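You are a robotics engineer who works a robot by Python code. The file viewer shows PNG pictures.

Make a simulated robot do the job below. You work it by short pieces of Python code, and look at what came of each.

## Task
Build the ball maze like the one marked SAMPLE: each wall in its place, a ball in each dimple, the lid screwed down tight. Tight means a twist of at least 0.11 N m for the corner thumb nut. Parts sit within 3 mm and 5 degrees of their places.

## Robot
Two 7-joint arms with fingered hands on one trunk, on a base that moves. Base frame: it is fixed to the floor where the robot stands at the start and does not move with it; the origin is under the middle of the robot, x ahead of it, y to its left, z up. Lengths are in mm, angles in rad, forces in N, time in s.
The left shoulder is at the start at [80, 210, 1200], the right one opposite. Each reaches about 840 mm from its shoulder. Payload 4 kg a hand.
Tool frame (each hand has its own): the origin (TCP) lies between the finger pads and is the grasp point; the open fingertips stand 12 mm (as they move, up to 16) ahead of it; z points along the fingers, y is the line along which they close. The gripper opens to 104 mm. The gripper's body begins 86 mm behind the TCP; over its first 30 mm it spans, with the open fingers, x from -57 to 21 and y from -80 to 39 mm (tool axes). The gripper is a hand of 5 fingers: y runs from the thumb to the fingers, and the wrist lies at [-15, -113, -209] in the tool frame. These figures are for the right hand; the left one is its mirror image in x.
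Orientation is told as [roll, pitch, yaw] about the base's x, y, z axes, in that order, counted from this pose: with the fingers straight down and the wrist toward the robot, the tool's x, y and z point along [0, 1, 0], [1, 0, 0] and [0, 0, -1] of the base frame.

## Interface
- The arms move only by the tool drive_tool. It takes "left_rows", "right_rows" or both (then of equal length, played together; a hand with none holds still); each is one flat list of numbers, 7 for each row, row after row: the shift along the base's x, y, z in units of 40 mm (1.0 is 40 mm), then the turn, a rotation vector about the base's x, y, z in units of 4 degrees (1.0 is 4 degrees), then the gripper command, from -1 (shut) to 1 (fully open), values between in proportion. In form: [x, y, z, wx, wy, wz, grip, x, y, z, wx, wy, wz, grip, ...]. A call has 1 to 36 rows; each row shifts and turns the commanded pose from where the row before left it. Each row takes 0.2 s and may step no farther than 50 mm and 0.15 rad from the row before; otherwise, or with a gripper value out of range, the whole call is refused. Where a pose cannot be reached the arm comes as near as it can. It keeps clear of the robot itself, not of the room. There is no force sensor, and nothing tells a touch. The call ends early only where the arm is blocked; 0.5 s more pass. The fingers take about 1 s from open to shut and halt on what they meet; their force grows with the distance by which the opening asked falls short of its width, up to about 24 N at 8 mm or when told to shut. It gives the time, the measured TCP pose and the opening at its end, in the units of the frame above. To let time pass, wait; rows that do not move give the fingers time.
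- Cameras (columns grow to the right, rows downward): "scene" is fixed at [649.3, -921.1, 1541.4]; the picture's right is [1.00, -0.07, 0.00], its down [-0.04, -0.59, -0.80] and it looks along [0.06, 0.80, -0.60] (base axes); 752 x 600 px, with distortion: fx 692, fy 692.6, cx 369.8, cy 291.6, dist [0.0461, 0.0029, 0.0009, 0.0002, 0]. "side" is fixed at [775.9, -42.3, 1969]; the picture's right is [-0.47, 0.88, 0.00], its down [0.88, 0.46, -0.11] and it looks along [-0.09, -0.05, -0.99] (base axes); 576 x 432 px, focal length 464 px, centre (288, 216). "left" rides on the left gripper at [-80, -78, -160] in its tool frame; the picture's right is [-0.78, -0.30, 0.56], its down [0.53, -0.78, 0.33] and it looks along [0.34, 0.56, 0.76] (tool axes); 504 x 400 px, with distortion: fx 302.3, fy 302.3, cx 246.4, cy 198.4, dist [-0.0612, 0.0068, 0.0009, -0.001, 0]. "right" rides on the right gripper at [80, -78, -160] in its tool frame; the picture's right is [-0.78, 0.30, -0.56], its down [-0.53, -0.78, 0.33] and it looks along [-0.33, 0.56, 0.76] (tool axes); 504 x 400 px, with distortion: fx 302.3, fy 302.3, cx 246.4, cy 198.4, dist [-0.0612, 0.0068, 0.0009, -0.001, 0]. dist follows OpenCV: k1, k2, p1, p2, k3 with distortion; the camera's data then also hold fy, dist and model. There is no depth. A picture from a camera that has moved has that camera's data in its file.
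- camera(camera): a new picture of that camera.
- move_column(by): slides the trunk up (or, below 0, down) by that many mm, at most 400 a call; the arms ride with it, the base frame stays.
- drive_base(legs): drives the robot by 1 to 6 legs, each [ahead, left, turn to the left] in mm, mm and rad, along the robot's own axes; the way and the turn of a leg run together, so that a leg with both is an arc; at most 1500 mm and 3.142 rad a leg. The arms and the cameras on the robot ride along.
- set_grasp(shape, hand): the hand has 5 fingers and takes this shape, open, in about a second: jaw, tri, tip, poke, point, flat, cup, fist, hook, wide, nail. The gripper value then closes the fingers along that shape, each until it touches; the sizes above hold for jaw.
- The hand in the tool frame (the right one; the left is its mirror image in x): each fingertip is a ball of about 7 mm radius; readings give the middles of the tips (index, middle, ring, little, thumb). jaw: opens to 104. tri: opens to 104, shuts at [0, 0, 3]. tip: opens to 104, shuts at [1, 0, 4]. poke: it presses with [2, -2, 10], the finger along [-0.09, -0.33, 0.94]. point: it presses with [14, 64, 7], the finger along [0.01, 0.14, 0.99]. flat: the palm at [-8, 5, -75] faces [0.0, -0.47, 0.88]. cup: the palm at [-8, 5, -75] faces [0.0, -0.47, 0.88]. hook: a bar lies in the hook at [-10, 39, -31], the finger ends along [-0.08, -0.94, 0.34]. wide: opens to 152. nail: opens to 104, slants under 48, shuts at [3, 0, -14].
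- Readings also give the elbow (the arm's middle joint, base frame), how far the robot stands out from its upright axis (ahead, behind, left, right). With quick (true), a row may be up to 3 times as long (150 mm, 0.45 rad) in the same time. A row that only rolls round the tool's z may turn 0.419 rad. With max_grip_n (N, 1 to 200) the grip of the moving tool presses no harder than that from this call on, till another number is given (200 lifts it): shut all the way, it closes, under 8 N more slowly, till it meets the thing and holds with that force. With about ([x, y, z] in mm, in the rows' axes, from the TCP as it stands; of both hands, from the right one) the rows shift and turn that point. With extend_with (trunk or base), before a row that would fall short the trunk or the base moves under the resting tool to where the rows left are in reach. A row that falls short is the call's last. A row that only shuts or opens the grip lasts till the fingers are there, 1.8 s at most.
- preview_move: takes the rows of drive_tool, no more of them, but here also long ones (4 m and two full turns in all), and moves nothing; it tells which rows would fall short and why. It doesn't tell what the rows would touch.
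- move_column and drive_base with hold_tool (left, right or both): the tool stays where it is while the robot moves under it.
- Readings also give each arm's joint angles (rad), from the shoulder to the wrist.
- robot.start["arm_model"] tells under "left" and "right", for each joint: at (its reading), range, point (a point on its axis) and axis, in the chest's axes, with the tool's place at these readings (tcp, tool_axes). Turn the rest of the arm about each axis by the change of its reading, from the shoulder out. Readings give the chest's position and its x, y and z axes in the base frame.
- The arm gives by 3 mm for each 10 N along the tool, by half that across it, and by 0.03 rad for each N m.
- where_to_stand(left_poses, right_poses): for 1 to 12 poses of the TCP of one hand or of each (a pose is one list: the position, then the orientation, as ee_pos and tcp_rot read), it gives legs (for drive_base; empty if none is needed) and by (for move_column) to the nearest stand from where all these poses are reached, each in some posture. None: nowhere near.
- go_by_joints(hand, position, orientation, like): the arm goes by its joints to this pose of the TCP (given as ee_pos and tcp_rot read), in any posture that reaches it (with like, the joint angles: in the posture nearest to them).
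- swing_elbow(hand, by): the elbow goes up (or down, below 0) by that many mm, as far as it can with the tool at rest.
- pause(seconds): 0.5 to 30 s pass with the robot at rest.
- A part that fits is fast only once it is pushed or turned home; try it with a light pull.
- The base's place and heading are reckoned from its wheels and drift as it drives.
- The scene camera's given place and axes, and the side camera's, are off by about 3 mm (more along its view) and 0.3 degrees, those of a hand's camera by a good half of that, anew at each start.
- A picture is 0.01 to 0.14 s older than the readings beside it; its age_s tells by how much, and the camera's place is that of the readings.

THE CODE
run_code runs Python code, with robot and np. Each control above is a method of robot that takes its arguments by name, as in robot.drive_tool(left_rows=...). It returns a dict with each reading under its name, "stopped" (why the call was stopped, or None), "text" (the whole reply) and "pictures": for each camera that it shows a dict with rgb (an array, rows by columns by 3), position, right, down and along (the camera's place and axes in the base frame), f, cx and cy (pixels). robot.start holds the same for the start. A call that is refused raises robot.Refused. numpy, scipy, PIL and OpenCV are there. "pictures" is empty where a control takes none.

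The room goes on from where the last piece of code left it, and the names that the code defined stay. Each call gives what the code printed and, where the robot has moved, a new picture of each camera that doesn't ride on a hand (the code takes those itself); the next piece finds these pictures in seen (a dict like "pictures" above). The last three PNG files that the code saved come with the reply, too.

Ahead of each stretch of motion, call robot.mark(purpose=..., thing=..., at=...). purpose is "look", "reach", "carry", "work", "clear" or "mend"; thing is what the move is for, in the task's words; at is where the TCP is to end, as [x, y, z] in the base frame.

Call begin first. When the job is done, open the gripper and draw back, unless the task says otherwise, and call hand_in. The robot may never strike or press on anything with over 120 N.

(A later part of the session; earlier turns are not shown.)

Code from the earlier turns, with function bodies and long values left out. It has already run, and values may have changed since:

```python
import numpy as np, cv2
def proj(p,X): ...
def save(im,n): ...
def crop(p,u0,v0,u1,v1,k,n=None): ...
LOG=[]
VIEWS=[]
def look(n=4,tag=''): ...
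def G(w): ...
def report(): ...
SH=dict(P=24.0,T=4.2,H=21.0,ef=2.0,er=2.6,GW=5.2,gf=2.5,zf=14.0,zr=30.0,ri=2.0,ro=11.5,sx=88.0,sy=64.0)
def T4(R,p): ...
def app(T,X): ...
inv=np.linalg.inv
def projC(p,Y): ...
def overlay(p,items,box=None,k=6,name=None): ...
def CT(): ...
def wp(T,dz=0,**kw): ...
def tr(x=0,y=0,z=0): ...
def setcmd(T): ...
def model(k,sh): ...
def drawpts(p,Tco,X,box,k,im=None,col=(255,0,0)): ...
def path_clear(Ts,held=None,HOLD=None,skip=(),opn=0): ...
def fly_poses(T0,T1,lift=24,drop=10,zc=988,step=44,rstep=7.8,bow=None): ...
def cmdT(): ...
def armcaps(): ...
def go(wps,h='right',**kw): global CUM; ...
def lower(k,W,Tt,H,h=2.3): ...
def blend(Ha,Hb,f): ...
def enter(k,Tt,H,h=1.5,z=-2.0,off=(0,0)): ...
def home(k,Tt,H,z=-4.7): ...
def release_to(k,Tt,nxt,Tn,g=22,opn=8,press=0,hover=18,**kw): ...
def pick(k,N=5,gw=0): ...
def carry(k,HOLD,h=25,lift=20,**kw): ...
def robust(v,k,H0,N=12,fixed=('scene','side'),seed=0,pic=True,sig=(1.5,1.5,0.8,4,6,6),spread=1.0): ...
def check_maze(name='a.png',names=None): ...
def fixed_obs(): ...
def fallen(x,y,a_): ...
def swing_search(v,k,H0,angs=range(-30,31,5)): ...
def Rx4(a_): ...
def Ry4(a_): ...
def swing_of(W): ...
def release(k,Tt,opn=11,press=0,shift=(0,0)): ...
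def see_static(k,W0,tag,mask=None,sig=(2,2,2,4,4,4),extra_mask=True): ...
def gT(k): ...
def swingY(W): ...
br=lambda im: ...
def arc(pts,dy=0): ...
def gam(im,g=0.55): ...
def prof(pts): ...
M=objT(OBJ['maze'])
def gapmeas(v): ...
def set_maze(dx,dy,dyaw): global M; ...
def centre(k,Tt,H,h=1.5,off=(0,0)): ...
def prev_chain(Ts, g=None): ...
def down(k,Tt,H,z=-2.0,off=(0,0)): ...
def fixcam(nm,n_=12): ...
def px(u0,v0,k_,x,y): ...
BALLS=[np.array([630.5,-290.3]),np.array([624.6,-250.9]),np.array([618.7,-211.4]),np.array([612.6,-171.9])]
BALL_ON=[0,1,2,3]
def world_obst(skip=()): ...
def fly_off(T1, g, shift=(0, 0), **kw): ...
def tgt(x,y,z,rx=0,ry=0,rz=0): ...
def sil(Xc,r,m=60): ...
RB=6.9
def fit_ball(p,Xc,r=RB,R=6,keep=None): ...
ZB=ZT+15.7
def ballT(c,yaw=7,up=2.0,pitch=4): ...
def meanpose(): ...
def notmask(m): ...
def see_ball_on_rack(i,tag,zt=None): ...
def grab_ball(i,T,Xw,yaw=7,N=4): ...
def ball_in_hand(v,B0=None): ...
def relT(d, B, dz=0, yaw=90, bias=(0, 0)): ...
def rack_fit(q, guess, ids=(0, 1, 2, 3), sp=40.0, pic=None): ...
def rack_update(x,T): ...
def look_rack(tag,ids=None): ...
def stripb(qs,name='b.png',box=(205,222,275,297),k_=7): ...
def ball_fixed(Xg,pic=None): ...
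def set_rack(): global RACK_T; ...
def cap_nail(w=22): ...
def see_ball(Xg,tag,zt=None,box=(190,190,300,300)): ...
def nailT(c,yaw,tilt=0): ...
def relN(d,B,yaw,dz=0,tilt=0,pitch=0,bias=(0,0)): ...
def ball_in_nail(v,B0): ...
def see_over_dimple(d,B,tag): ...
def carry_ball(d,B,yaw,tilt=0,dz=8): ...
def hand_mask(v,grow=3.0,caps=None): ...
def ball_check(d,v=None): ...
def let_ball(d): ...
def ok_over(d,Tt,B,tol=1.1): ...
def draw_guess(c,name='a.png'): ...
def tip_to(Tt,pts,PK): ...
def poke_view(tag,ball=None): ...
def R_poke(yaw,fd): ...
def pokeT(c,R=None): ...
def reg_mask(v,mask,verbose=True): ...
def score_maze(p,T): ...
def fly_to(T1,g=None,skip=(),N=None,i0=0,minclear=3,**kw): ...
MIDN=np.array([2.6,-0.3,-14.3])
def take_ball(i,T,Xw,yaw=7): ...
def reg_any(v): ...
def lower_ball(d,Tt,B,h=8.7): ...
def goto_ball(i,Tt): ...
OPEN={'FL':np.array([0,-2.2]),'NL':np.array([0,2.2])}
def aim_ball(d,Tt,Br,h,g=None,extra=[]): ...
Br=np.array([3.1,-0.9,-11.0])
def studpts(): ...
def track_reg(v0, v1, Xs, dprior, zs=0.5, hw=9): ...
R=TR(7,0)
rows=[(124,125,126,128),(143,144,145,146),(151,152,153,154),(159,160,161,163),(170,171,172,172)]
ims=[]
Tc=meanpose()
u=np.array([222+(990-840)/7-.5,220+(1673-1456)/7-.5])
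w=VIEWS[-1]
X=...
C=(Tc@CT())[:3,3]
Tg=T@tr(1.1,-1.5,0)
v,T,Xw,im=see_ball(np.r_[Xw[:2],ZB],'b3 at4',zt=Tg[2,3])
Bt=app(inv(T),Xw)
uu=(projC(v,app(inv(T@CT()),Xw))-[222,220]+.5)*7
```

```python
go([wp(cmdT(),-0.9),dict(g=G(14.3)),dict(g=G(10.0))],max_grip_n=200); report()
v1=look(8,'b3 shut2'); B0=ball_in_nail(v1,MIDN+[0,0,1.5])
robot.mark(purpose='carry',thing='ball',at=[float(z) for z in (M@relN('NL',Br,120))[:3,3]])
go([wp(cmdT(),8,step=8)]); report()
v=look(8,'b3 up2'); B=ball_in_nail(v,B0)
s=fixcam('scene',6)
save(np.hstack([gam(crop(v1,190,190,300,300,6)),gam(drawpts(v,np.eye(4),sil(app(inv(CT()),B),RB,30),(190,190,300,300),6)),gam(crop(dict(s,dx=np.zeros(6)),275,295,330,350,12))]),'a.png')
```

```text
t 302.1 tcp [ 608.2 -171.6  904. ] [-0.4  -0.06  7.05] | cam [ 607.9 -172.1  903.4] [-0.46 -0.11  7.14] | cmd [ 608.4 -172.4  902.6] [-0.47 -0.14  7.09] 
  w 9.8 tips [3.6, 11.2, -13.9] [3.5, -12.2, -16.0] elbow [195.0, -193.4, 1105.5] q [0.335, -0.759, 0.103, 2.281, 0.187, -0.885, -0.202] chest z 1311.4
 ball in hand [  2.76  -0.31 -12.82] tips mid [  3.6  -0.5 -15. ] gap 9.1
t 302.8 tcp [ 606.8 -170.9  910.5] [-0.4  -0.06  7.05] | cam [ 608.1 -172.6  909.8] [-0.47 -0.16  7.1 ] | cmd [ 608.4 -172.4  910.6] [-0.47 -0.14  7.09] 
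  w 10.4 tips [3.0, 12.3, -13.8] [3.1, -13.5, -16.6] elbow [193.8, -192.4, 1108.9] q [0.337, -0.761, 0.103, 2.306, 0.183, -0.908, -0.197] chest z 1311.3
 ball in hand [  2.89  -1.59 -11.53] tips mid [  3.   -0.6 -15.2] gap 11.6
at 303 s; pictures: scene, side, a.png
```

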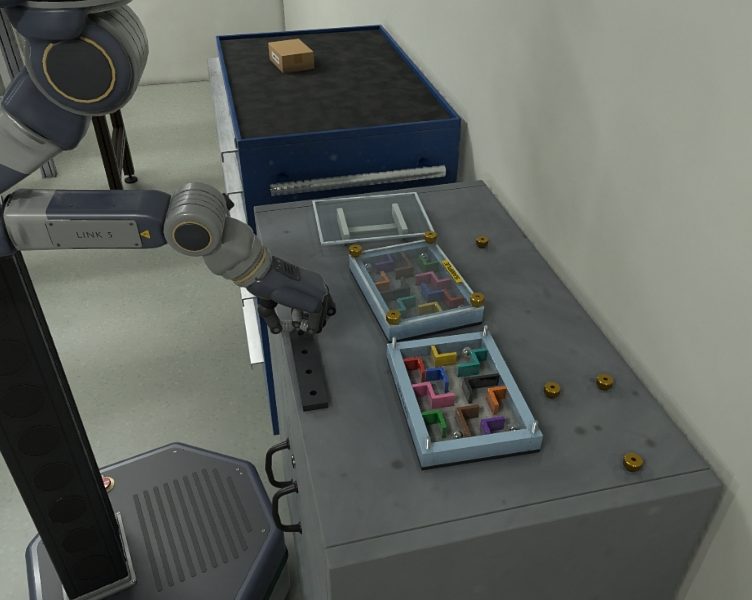

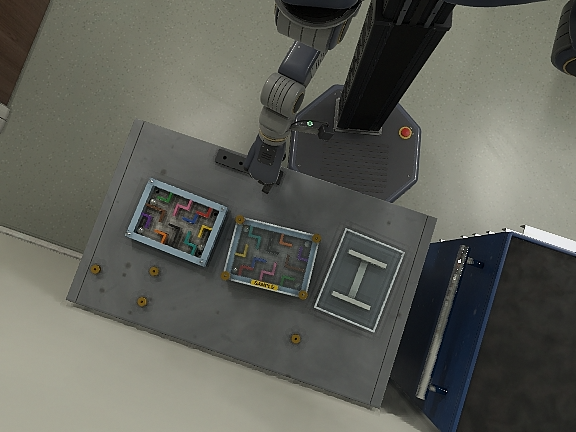

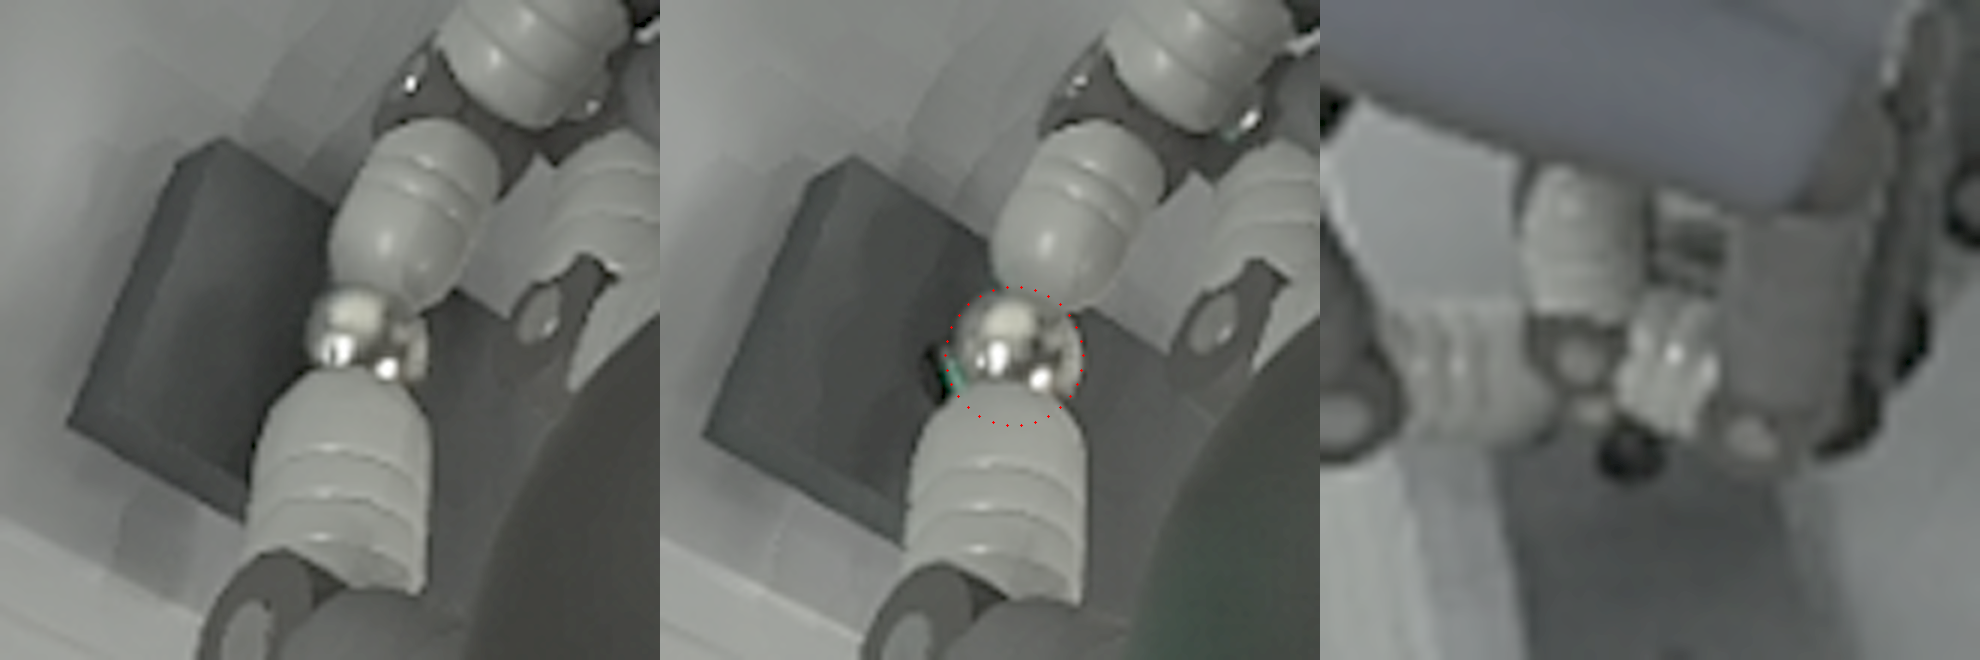

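```python
BALL_ON.clear()
T1=M@relN('NL',Br,138,9,0,bias=OPEN['NL'])
Ts=fly_poses(cmdT(),T1,lift=18,drop=10,zc=950,step=28,rstep=6.5,bow=np.array([0,-22]))
cl=path_clear(Ts[2:],skip=('rack',)); print(len(Ts),cl)
assert cl[0][0]>3
go([wp(T_,step=50,rstep=8.55) for T_ in Ts]); report()
Tt,B=see_over_dimple('NL',B,'hover')
w=VIEWS[-1]; box=(120,90,380,350); im=overlay(w,[(w['Tm'],model('maze',SH))],box,4); im=drawpts(w,w['Tm'],studpts(),box,4,im,col=(255,0,0)); save(gam(im,.7),'a.png')
```

```text
12 [(9.4, 6, 'idxtip', 'stud'), (10.1, 9, 'idxtip', 'rim'), (10.9, 9, 'thumbtip', 'red'), (14.8, 5, 'idx2', 'snut')]
t 305.7 tcp [ 751.4 -246.7  935.8] [ 0.34 -0.06 54.49] | cam [ 750.9 -248.   934.4] [ 0.22 -0.03 54.58] | cmd [ 753.3 -246.1  933.7] [ 0.    0.   54.38] 
  w 10.8 tips [3.2, 13.0, -12.1] [3.0, -12.7, -14.3] elbow [497.3, -163.2, 1020.6] q [0.293, 0.325, 0.759, 1.7, 0.456, -1.925, -1.429] chest z 1308.6
 reg [np.float64(4.61), np.float64(4.61), np.float64(4.24), np.float64(4.24), np.float64(3.34), np.float64(2.4)] [ 0.98 -1.7   0.3  -0.06 -0.02  0.24]
 ball in hand [ 4.59 -1.71 -9.62] tips mid [  3.1   0.2 -13.2] gap 11.4
 ball - dimple [ 0.13 -0.03 25.78] tips mid over rim 18.3 [(10.5, 'idxtip', 'rim'), (11.0, 'thumbtip', 'rim')]
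at 306 s; pictures: scene, side, b.png, a.png
```

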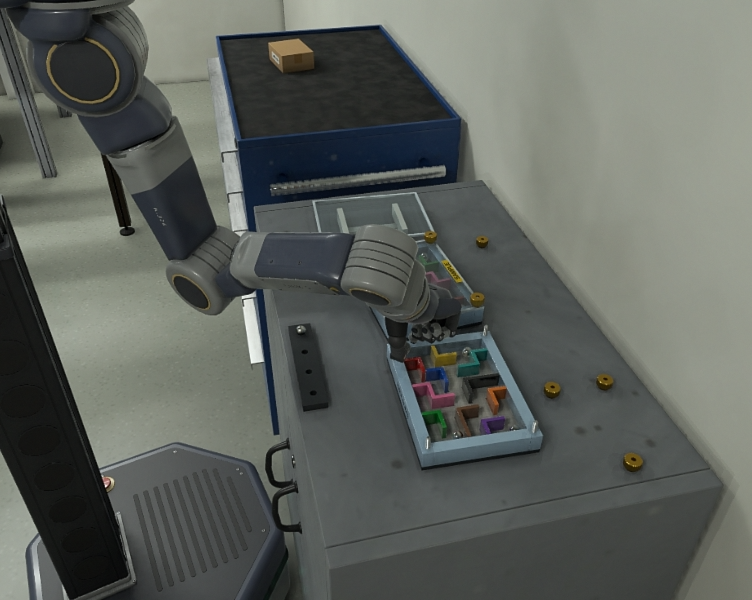

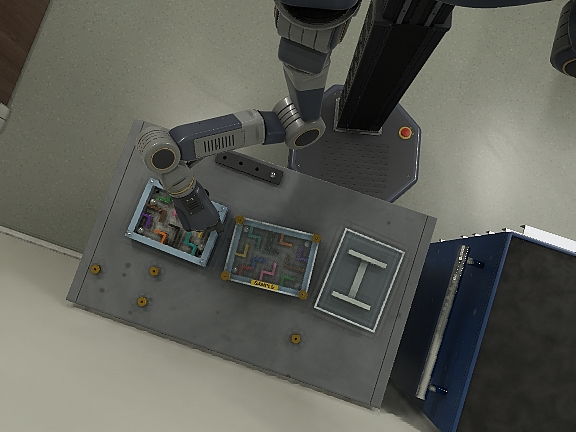

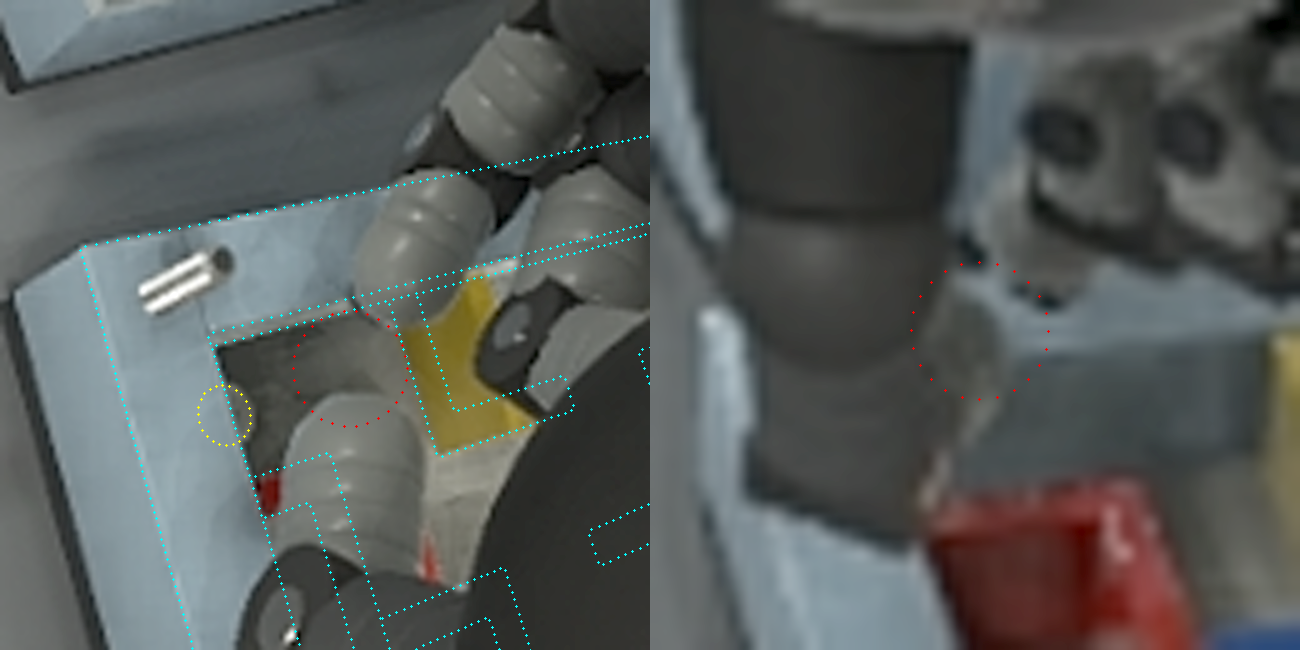

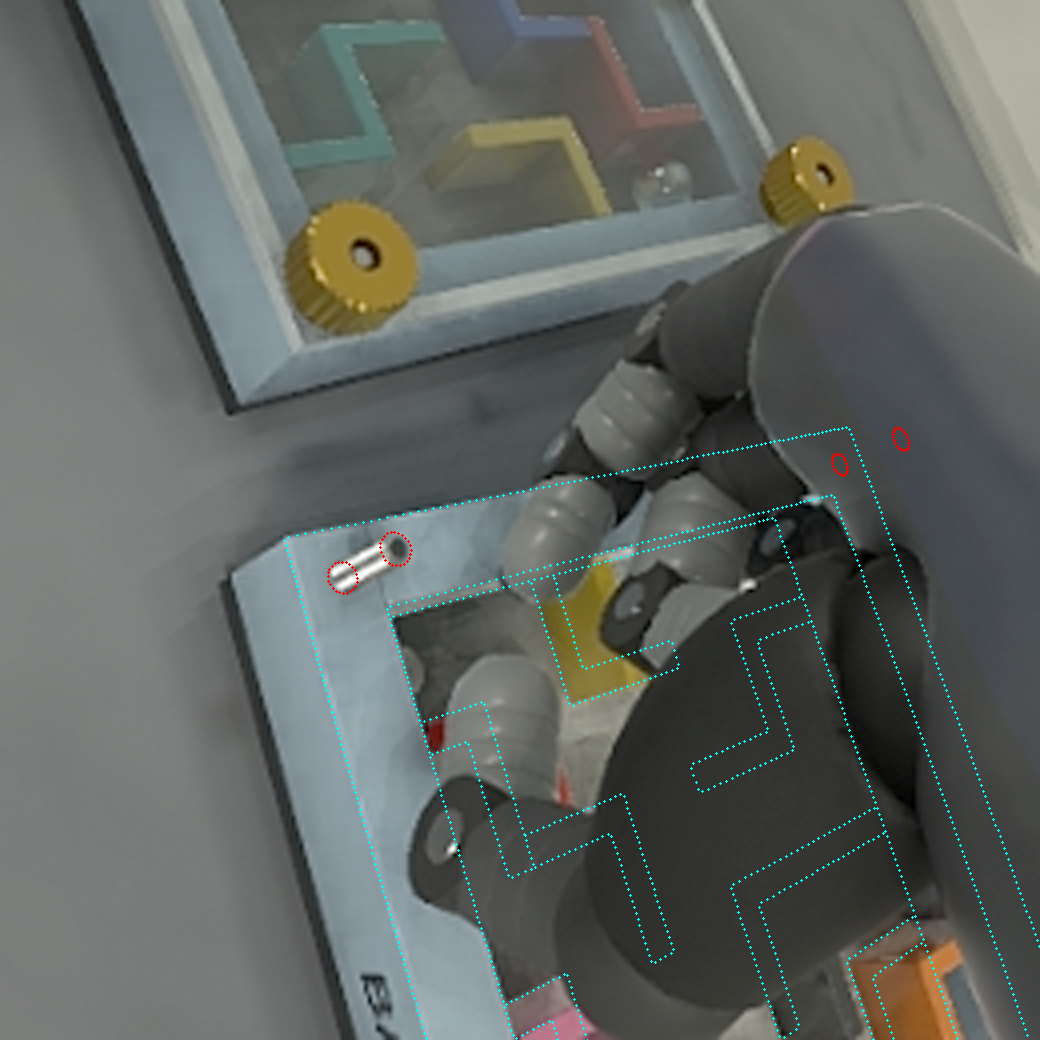

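```python
BALL_ON.append(3)
idx={w['tag']+str(i):i for i,w in enumerate(VIEWS) if i>=159}; print(idx)
sel=[160,161,163,165,171,172]+list(range(len(VIEWS)-3,len(VIEWS)))
ims=[]
for i in sel:
    w=VIEWS[i]; im=gam(crop(w,222,200,282,290,7),.6).copy()
    for gy in range(0,630,70): cv2.line(im,(0,gy),(420,gy),(255,255,0),1)
    for gx in range(0,420,70): cv2.line(im,(gx,0),(gx,630),(255,255,0),1)
    cv2.putText(im,w['tag'],(5,25),0,.7,(255,0,0),2); ims.append(im)
ims.append(ims[-1]*0)
save(np.vstack([np.hstack(ims[:5]),np.hstack(ims[5:10])]),'a.png')
for l in LOG[-16:]: print(l['time'],l['right_grip_width'],l['right_fingertips'][0],l['right_fingertips'][4])
```

```text
{'b2 at159': 159, 'b2 shut160': 160, 'b2 up161': 161, 'b2 up2162': 162, 'FL hover163': 163, 'FL low164': 164, 'FL low2165': 165, 'FL dropped166': 166, 'FL after167': 167, 'ball3 hover168': 168, 'b3 at169': 169, 'b3 at2170': 170, 'b3 shut171': 171, 'b3 up172': 172, 'b3 at3173': 173, 'b3 at4174': 174, 'b3 shut2175': 175, 'b3 up2176': 176, 'NL hover177': 177}
284.4 10.4 [2.8, 11.3, -14.0] [3.3, -13.4, -16.1]
285.1 11.9 [2.9, 12.0, -14.1] [4.0, -12.5, -14.3]
288.9 11.2 [2.9, 12.0, -14.1] [3.8, -14.3, -16.1]
289.5 11.2 [2.9, 12.0, -14.1] [3.8, -14.3, -16.1]
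290.0 11.2 [2.9, 12.0, -14.1] [3.8, -14.3, -16.1]
291.2 19.4 [1.2, 17.4, -13.3] [3.5, -17.7, -15.4]
295.1 19.4 [1.2, 17.4, -13.3] [3.5, -17.7, -15.4]
296.1 22.9 [1.5, 18.2, -13.3] [3.1, -19.6, -14.7]
296.6 22.8 [1.5, 18.2, -13.3] [3.1, -19.6, -14.7]
298.1 10.9 [2.7, 11.8, -13.7] [2.4, -12.1, -16.7]
298.8 10.0 [3.3, 10.6, -14.0] [3.5, -14.8, -15.3]
300.2 23.0 [1.5, 17.6, -14.0] [2.5, -19.5, -14.3]
300.7 23.0 [1.5, 17.6, -14.0] [2.5, -19.5, -14.3]
302.1 9.8 [3.6, 11.2, -13.9] [3.5, -12.2, -16.0]
302.8 10.4 [3.0, 12.3, -13.8] [3.1, -13.5, -16.6]
305.7 10.8 [3.2, 13.0, -12.1] [3.0, -12.7, -14.3]
at 306 s; pictures: none, as the robot has not moved
```

```python
im=np.vstack([np.hstack([ims[k] for k in (0,1,2,5)]),np.hstack([ims[k] for k in (4,6,7,8)])]); print(im.shape,im.dtype); save(im,'c.png')
```

```text
(1260, 1680, 3) uint8
at 306 s; pictures: c.png
```

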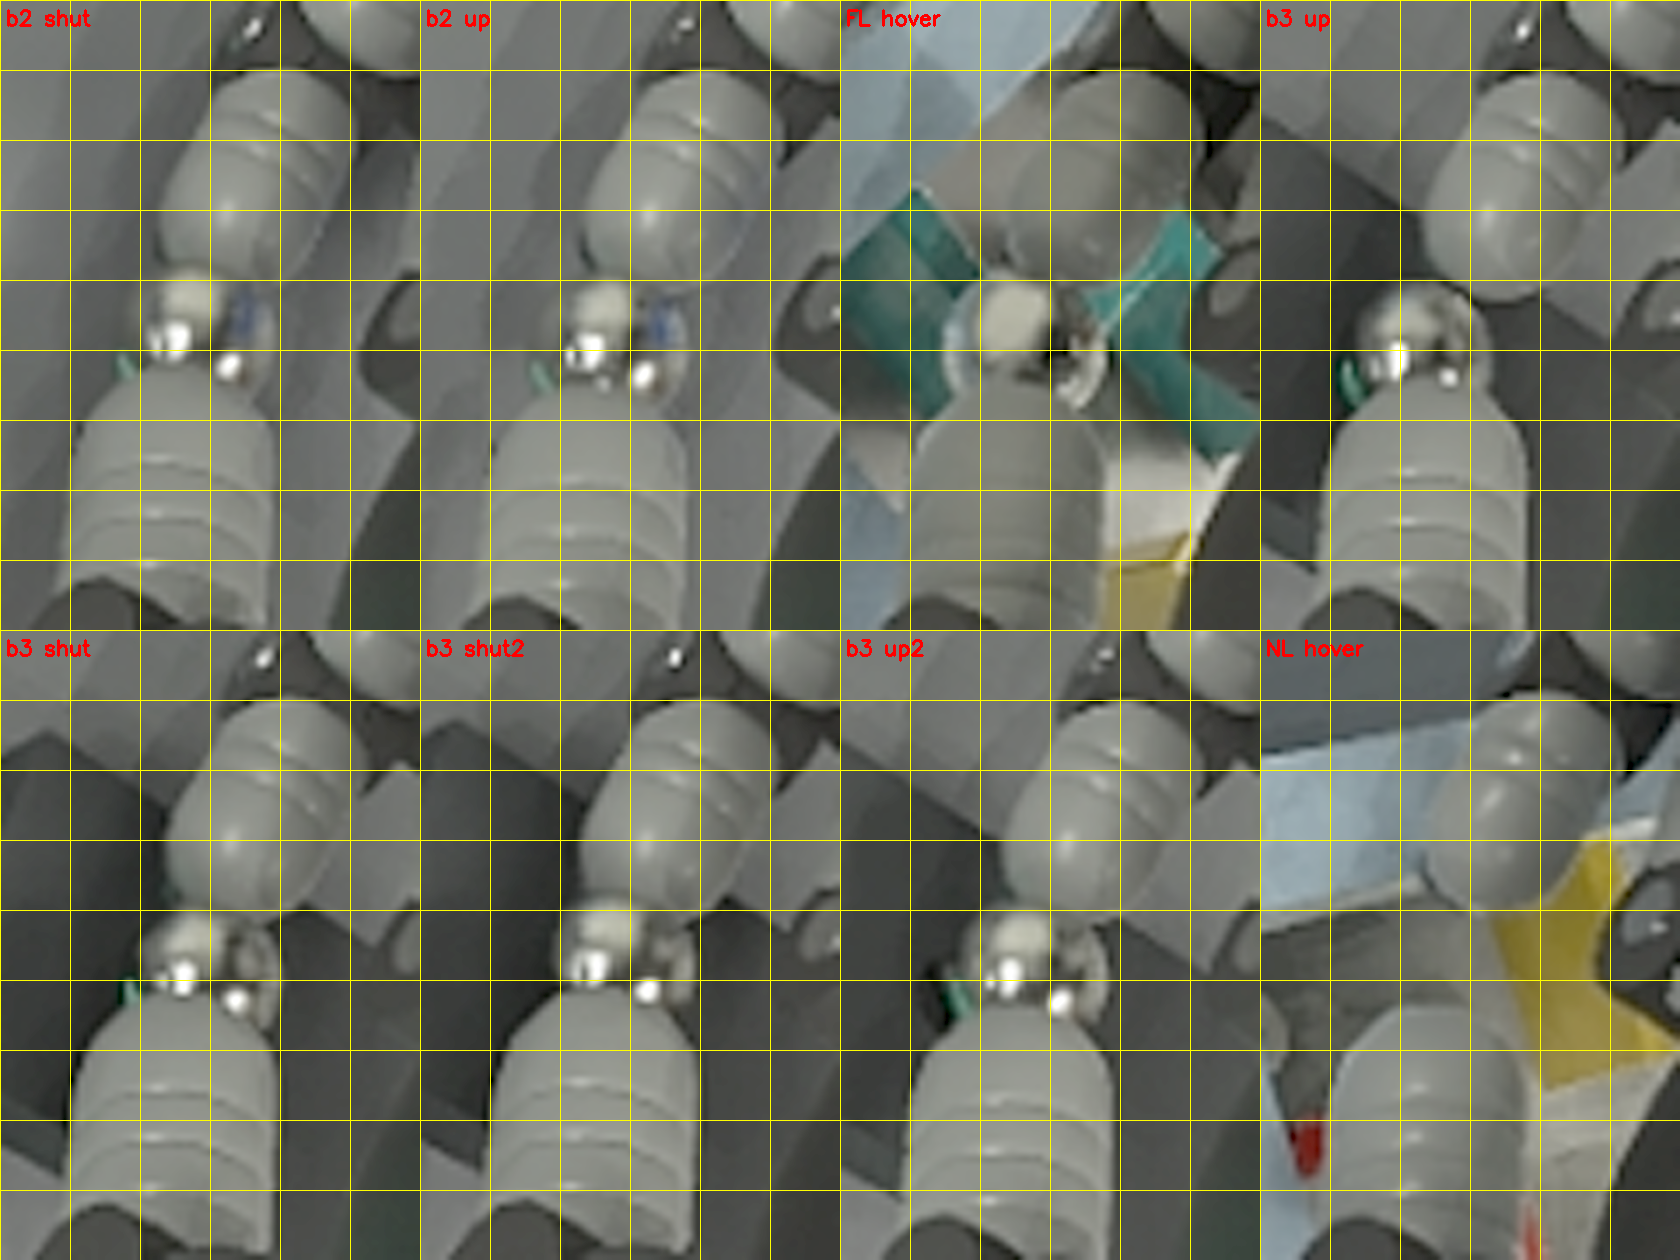

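```python
BALLS[3]=np.array([607.3,-169.6]); setcmd(M@Tt)
Tg=T4(R,np.r_[BALLS[3],ZB]-R@np.array([3.3,-0.6,-11.3]))
robot.mark(purpose='mend',thing='ball',at=[float(z) for z in Tg[:3,3]])
Ts=fly_poses(cmdT(),tr(0,0,16)@Tg,lift=12,drop=8,zc=950,step=40,bow=np.array([0,-15])); cl=path_clear(Ts[2:]); print(len(Ts),cl); assert cl[0][0]>3
go([wp(T_,step=50,rstep=8.55,g=G(24)) for T_ in Ts]+[wp(Tg,step=8)]); report()
v,T,Xw,im=see_ball(np.r_[BALLS[3],ZB],'b3 at5',zt=Tg[2,3]); Bt=app(inv(T),Xw); uu=(projC(v,app(inv(T@CT()),Xw))-[222,220]+.5)*7; print('ball in tool',Bt.round(2),uu)
save(im,'a.png')
```

```text
10 [(8.3, 7, 'thumbtip', 'ball3'), (11.3, 0, 'idxtip', 'stud'), (12.8, 1, 'idx2', 'snut'), (16.9, 7, 'idxtip', 'rack')]
t 308.3 tcp [ 608.6 -172.1  905.6] [-0.17  0.11  6.88] | cam [ 609.4 -173.4  904.8] [-0.27  0.03  6.83] | cmd [ 608.3 -172.8  905. ] [0. 0. 7.] 
  w 24.6 tips [1.3, 19.0, -13.8] [2.7, -19.8, -15.0] elbow [197.8, -204.0, 1102.6] q [0.276, -0.756, 0.127, 2.288, 0.173, -0.895, -0.145] chest z 1309.9
 ball b3 at5 [ 605.1 -169.8  916.3] in tool [  3.4  -3.6 -11.2]
ball in tool [  3.36  -3.55 -11.22] [176.47085364 223.1326594 ]
at 308 s; pictures: scene, side, a.png
```

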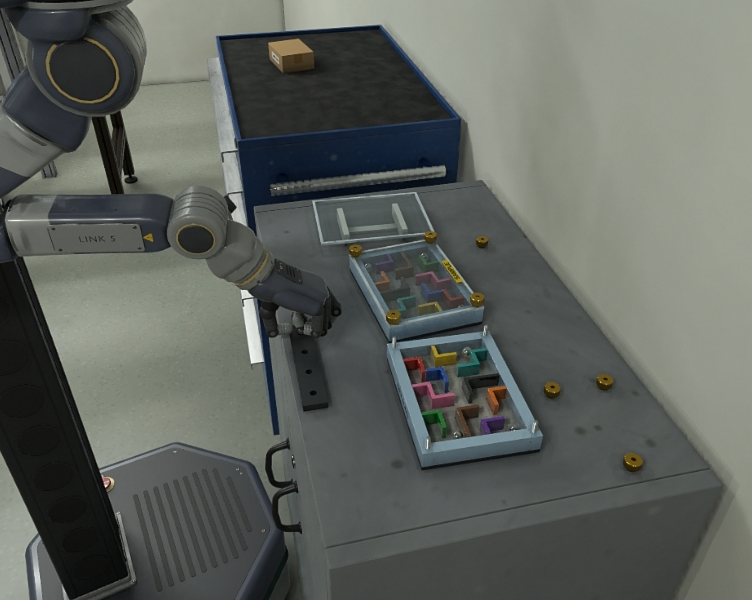

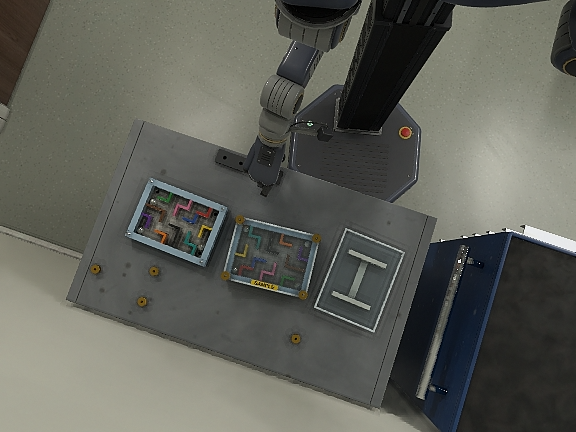

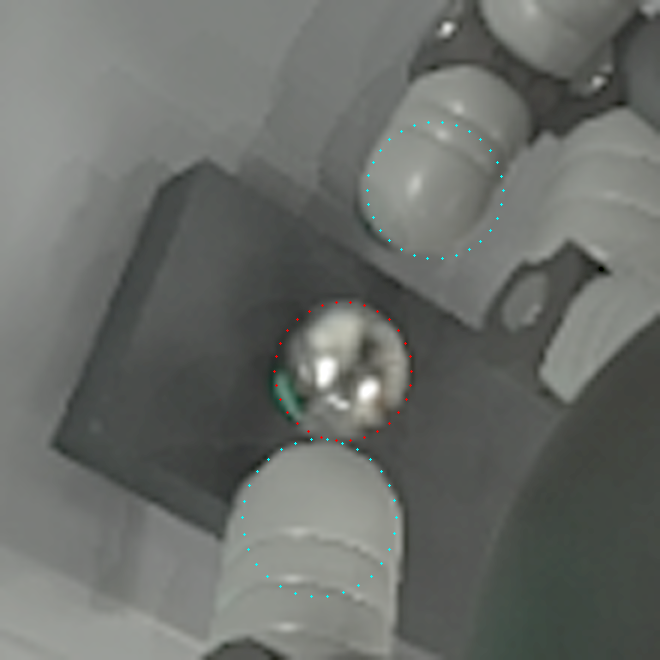

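```python
setcmd(T); Tg=T4(R,np.r_[Xw[:2],ZB]-R@np.array([3.2,-0.8,-13.4])); print(Tg[:3,3]-T[:3,3]); go([wp(Tg,step=5)]); report()
v,T,Xw,im=see_ball(np.r_[Xw[:2],ZB],'b3 at6',zt=Tg[2,3]); Bt=app(inv(T),Xw); uu=(projC(v,app(inv(T@CT()),Xw))-[222,220]+.5)*7; print('ball in tool',Bt.round(2),uu)
save(im,'a.png')
```

```text
[-2.73372854 -0.12581639 -2.19210764]
t 308.9 tcp [ 605.5 -173.3  905. ] [0.34 0.06 6.99] | cam [ 604.5 -172.9  903.2] [ 0.3  -0.05  7.01] | cmd [ 606.2 -172.9  902.9] [0. 0. 7.] 
  w 24.7 tips [1.3, 19.0, -13.8] [2.7, -19.8, -15.0] elbow [193.2, -208.4, 1109.5] q [0.272, -0.777, 0.14, 2.286, 0.197, -0.874, -0.155] chest z 1309.9
 ball b3 at6 [ 604.9 -170.4  916.3] in tool [  2.7   0.2 -12.8]
ball in tool [  2.75   0.21 -12.79] [205.09521695 184.83955035]
at 309 s; pictures: scene, side, a.png
```

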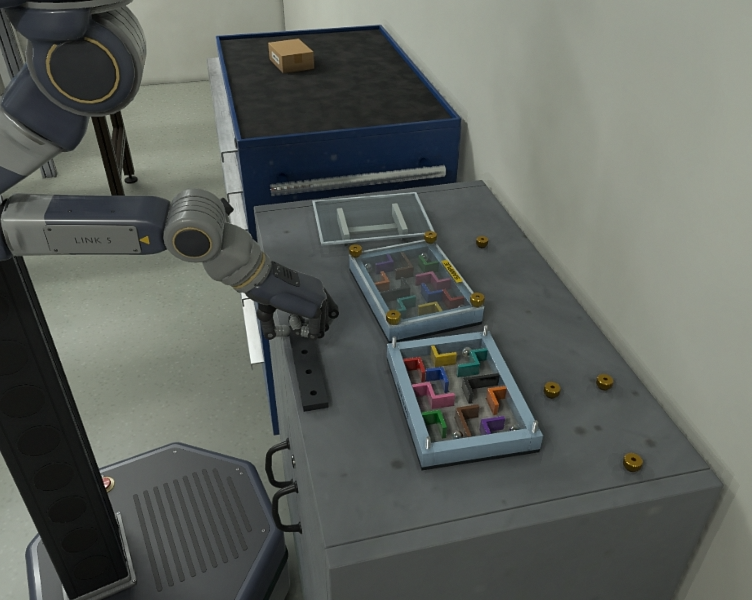

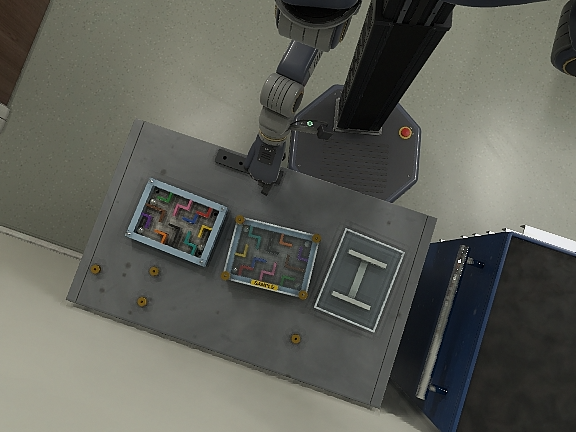

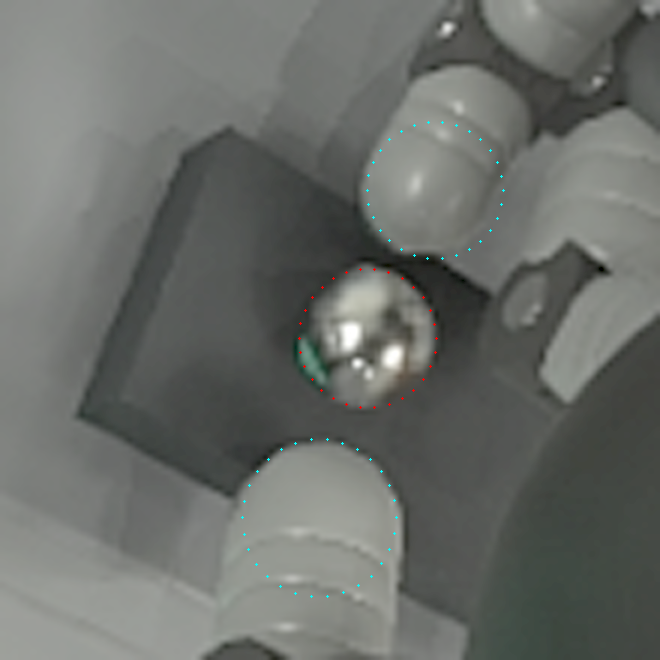

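```python
vprev=v; setcmd(T); Tg=T@tr(-0.3,0.7,1.8); go([wp(Tg,step=5)]); report()
v,T,Xw,im=see_ball(np.r_[Xw[:2],ZB],'b3 at7',zt=Tg[2,3]); Bt=app(inv(T),Xw); uu=(projC(v,app(inv(T@CT()),Xw))-[222,220]+.5)*7; print('ball in tool',Bt.round(2),uu)
def flow(v0,v1,pts,hw=7):
    g0=cv2.cvtColor(v0['rgb'],cv2.COLOR_RGB2GRAY); g1=cv2.cvtColor(v1['rgb'],cv2.COLOR_RGB2GRAY); u0=np.float32(pts)
    u1,st,er=cv2.calcOpticalFlowPyrLK(g0,g1,u0.reshape(-1,1,2),None,winSize=(2*hw+1,)*2,maxLevel=1); return (u1.reshape(-1,2)-u0).round(2)
FP=[(264,213),(243,280),(232,292),(226,214),(205,258)]
print(flow(vprev,v,FP).tolist())
save(np.hstack([gam(crop(vprev,190,190,300,300,6)),im]),'a.png')
```

```text
t 309.4 tcp [ 604.9 -172.1  900.8] [ 0.34 -0.06  6.99] | cam [ 605.8 -173.7  901.8] [ 0.3  -0.18  6.94] | cmd [ 605.7 -173.3  901.7] [0.32 0.01 7.  ] 
  w 24.6 tips [2.4, 19.4, -14.0] [2.7, -19.8, -15.0] elbow [192.1, -206.6, 1106.6] q [0.271, -0.771, 0.14, 2.281, 0.197, -0.873, -0.155] chest z 1310.0
 ball b3 at7 [ 603.9 -169.4  916.3] in tool [  3.7  -1.  -14.8]
ball in tool [  3.74  -0.96 -14.8 ] [205.49356513 186.18844732]
[[0.27000001072883606, 0.5400000214576721], [-0.019999999552965164, 0.0], [0.0, 0.009999999776482582], [-0.1599999964237213, 0.029999999329447746], [-0.23000000417232513, 0.18000000715255737]]
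at 309 s; pictures: scene, side, a.png
```

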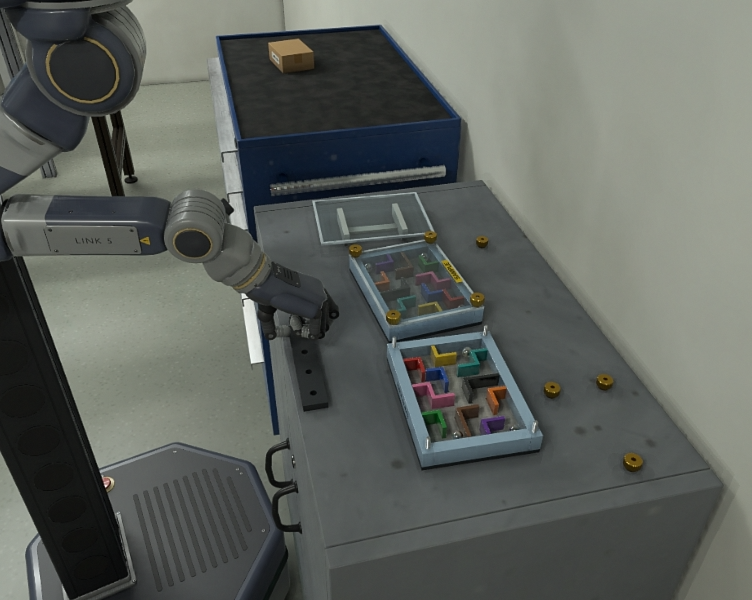

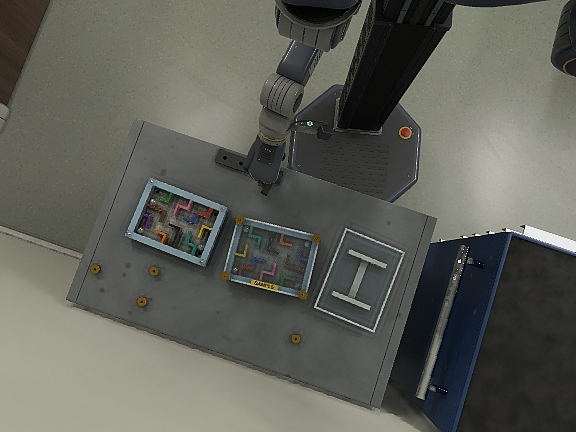

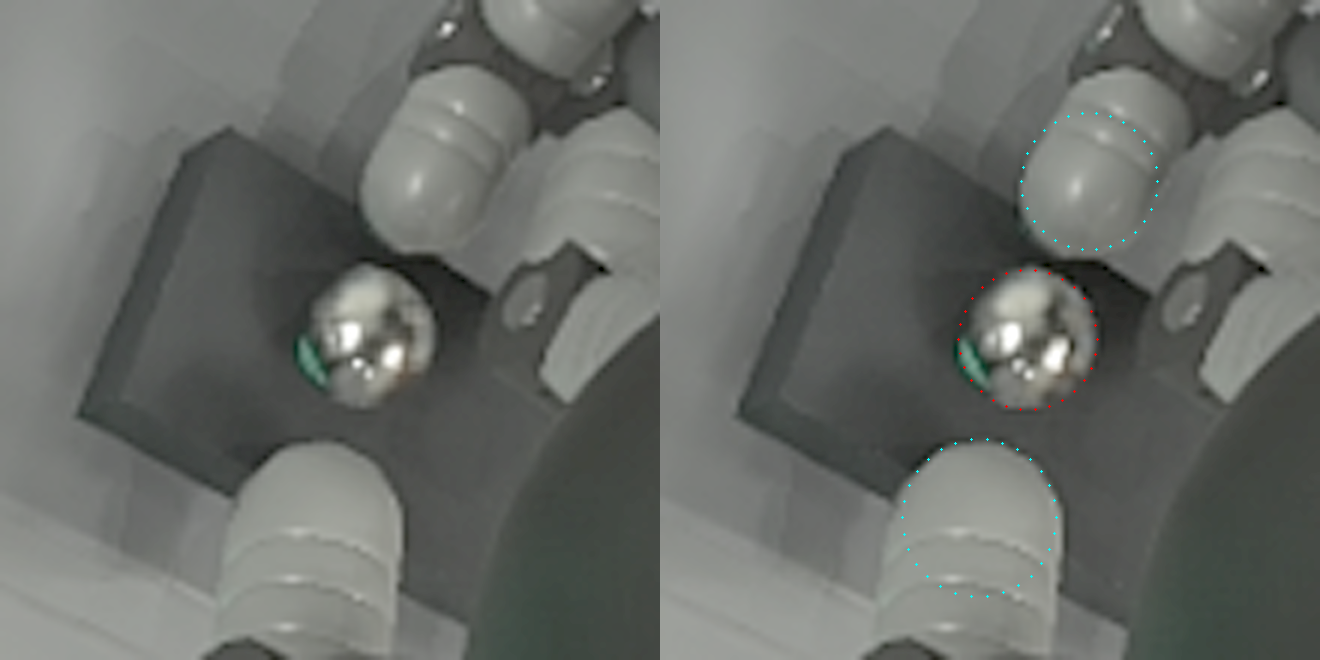

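```python
vprev=v
go([dict(g=G(14.3)),dict(g=G(10.4))],max_grip_n=200); report()
v=look(8,'b3 shut3'); B0=ball_in_nail(v,MIDN+[0,0,1.5]); print(flow(vprev,v,FP).tolist())
def gridpic(w):
    im=gam(crop(w,222,200,282,290,7),.6).copy()
    for gy in range(0,630,70): cv2.line(im,(0,gy),(420,gy),(255,255,0),1)
    for gx in range(0,420,70): cv2.line(im,(gx,0),(gx,630),(255,255,0),1)
    cv2.putText(im,w['tag'],(5,25),0,.7,(255,0,0),2); return im
save(np.hstack([gridpic(VIEWS[160]),gridpic(VIEWS[175]),gridpic(v)]),'a.png'); save(gam(crop(v,190,190,300,300,6)),'b.png')
```

```text
t 310.7 tcp [ 604.9 -171.8  900.4] [ 0.34 -0.06  6.99] | cam [ 605.8 -173.5  901.4] [ 0.3  -0.11  6.96] | cmd [ 605.7 -173.3  901.7] [0.32 0.01 7.  ] 
  w 10.5 tips [3.3, 11.5, -14.6] [1.9, -12.4, -15.8] elbow [192.1, -206.6, 1106.6] q [0.271, -0.771, 0.14, 2.281, 0.197, -0.874, -0.155] chest z 1310.0
 ball in hand [  2.52  -0.7  -12.49] tips mid [  2.6  -0.5 -15.2] gap 9.6
[[-4.820000171661377, 8.130000114440918], [6.860000133514404, -14.3100004196167], [7.400000095367432, -14.779999732971191], [-1.309999942779541, 1.4900000095367432], [-1.059999942779541, 2.559999942779541]]
at 311 s; pictures: scene, side, a.png, b.png
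```

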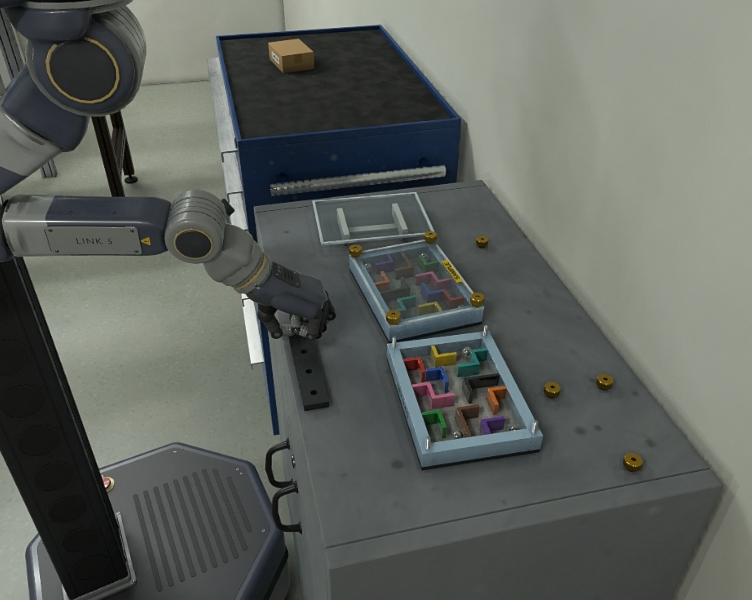

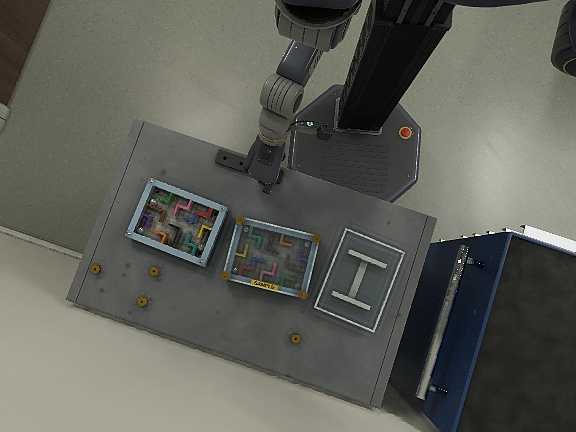

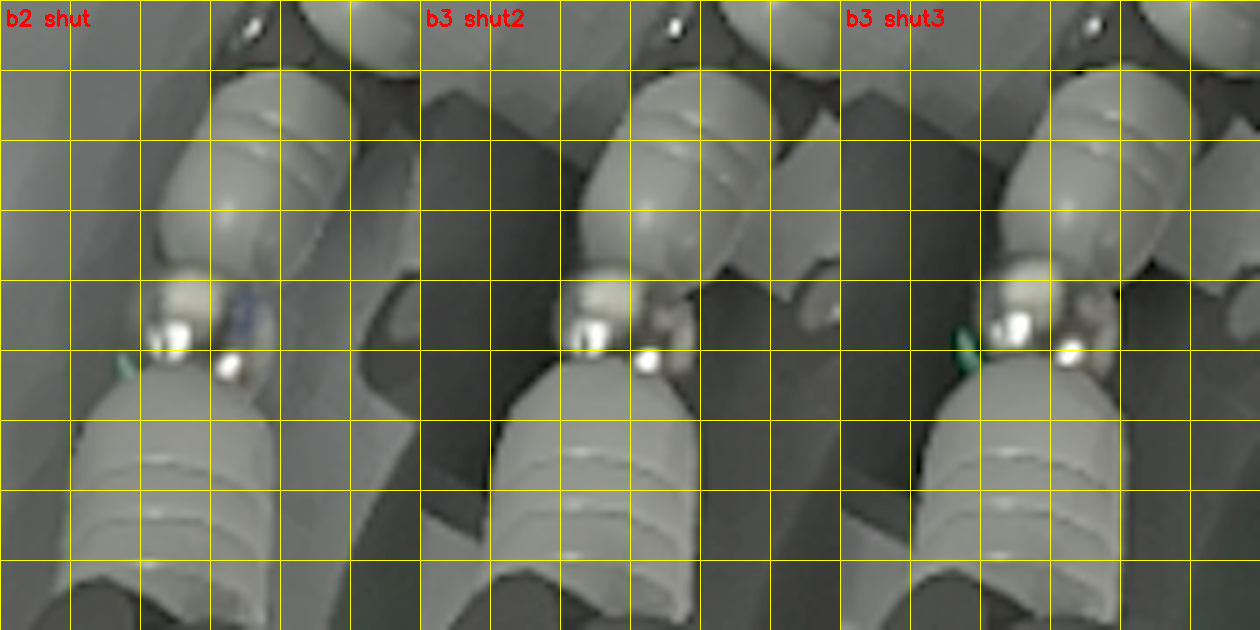

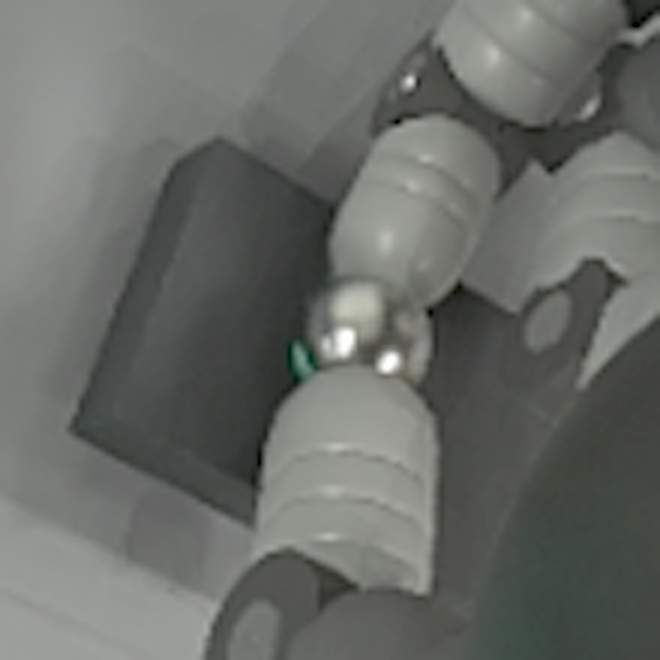

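```python
T0=cmdT(); robot.mark(purpose='carry',thing='ball',at=[float(z) for z in (T0@tr(-16,0,-6))[:3,3]])
go([wp(T0@tr(0,0,-6),step=6),wp(T0@tr(-16,0,-6),step=8)]); report()
v=look(8,'b3 up3'); B=ball_in_nail(v,B0)
s=fixcam('scene',6)
save(np.hstack([gridpic(VIEWS[161]),gridpic(VIEWS[176]),gridpic(v)]),'a.png'); save(np.hstack([gam(crop(v,190,190,300,300,6)),gam(crop(dict(s,dx=np.zeros(6)),275,300,330,355,12))]),'b.png')
```

```text
t 311.8 tcp [ 608.2 -188.   908.4] [0.34 0.06 6.99] | cam [ 608.7 -187.2  907.7] [ 0.17 -0.13  7.11] | cmd [ 607.7 -189.2  907.6] [0.32 0.01 7.  ] 
  w 10.2 tips [3.3, 10.8, -14.2] [2.5, -12.4, -14.7] elbow [196.2, -210.1, 1107.4] q [0.239, -0.763, 0.237, 2.29, 0.29, -0.906, -0.202] chest z 1309.9
 ball in hand [  3.66  -1.14 -11.48] tips mid [  2.9  -0.8 -14.4] gap 8.8
at 312 s; pictures: scene, side, a.png, b.png
```

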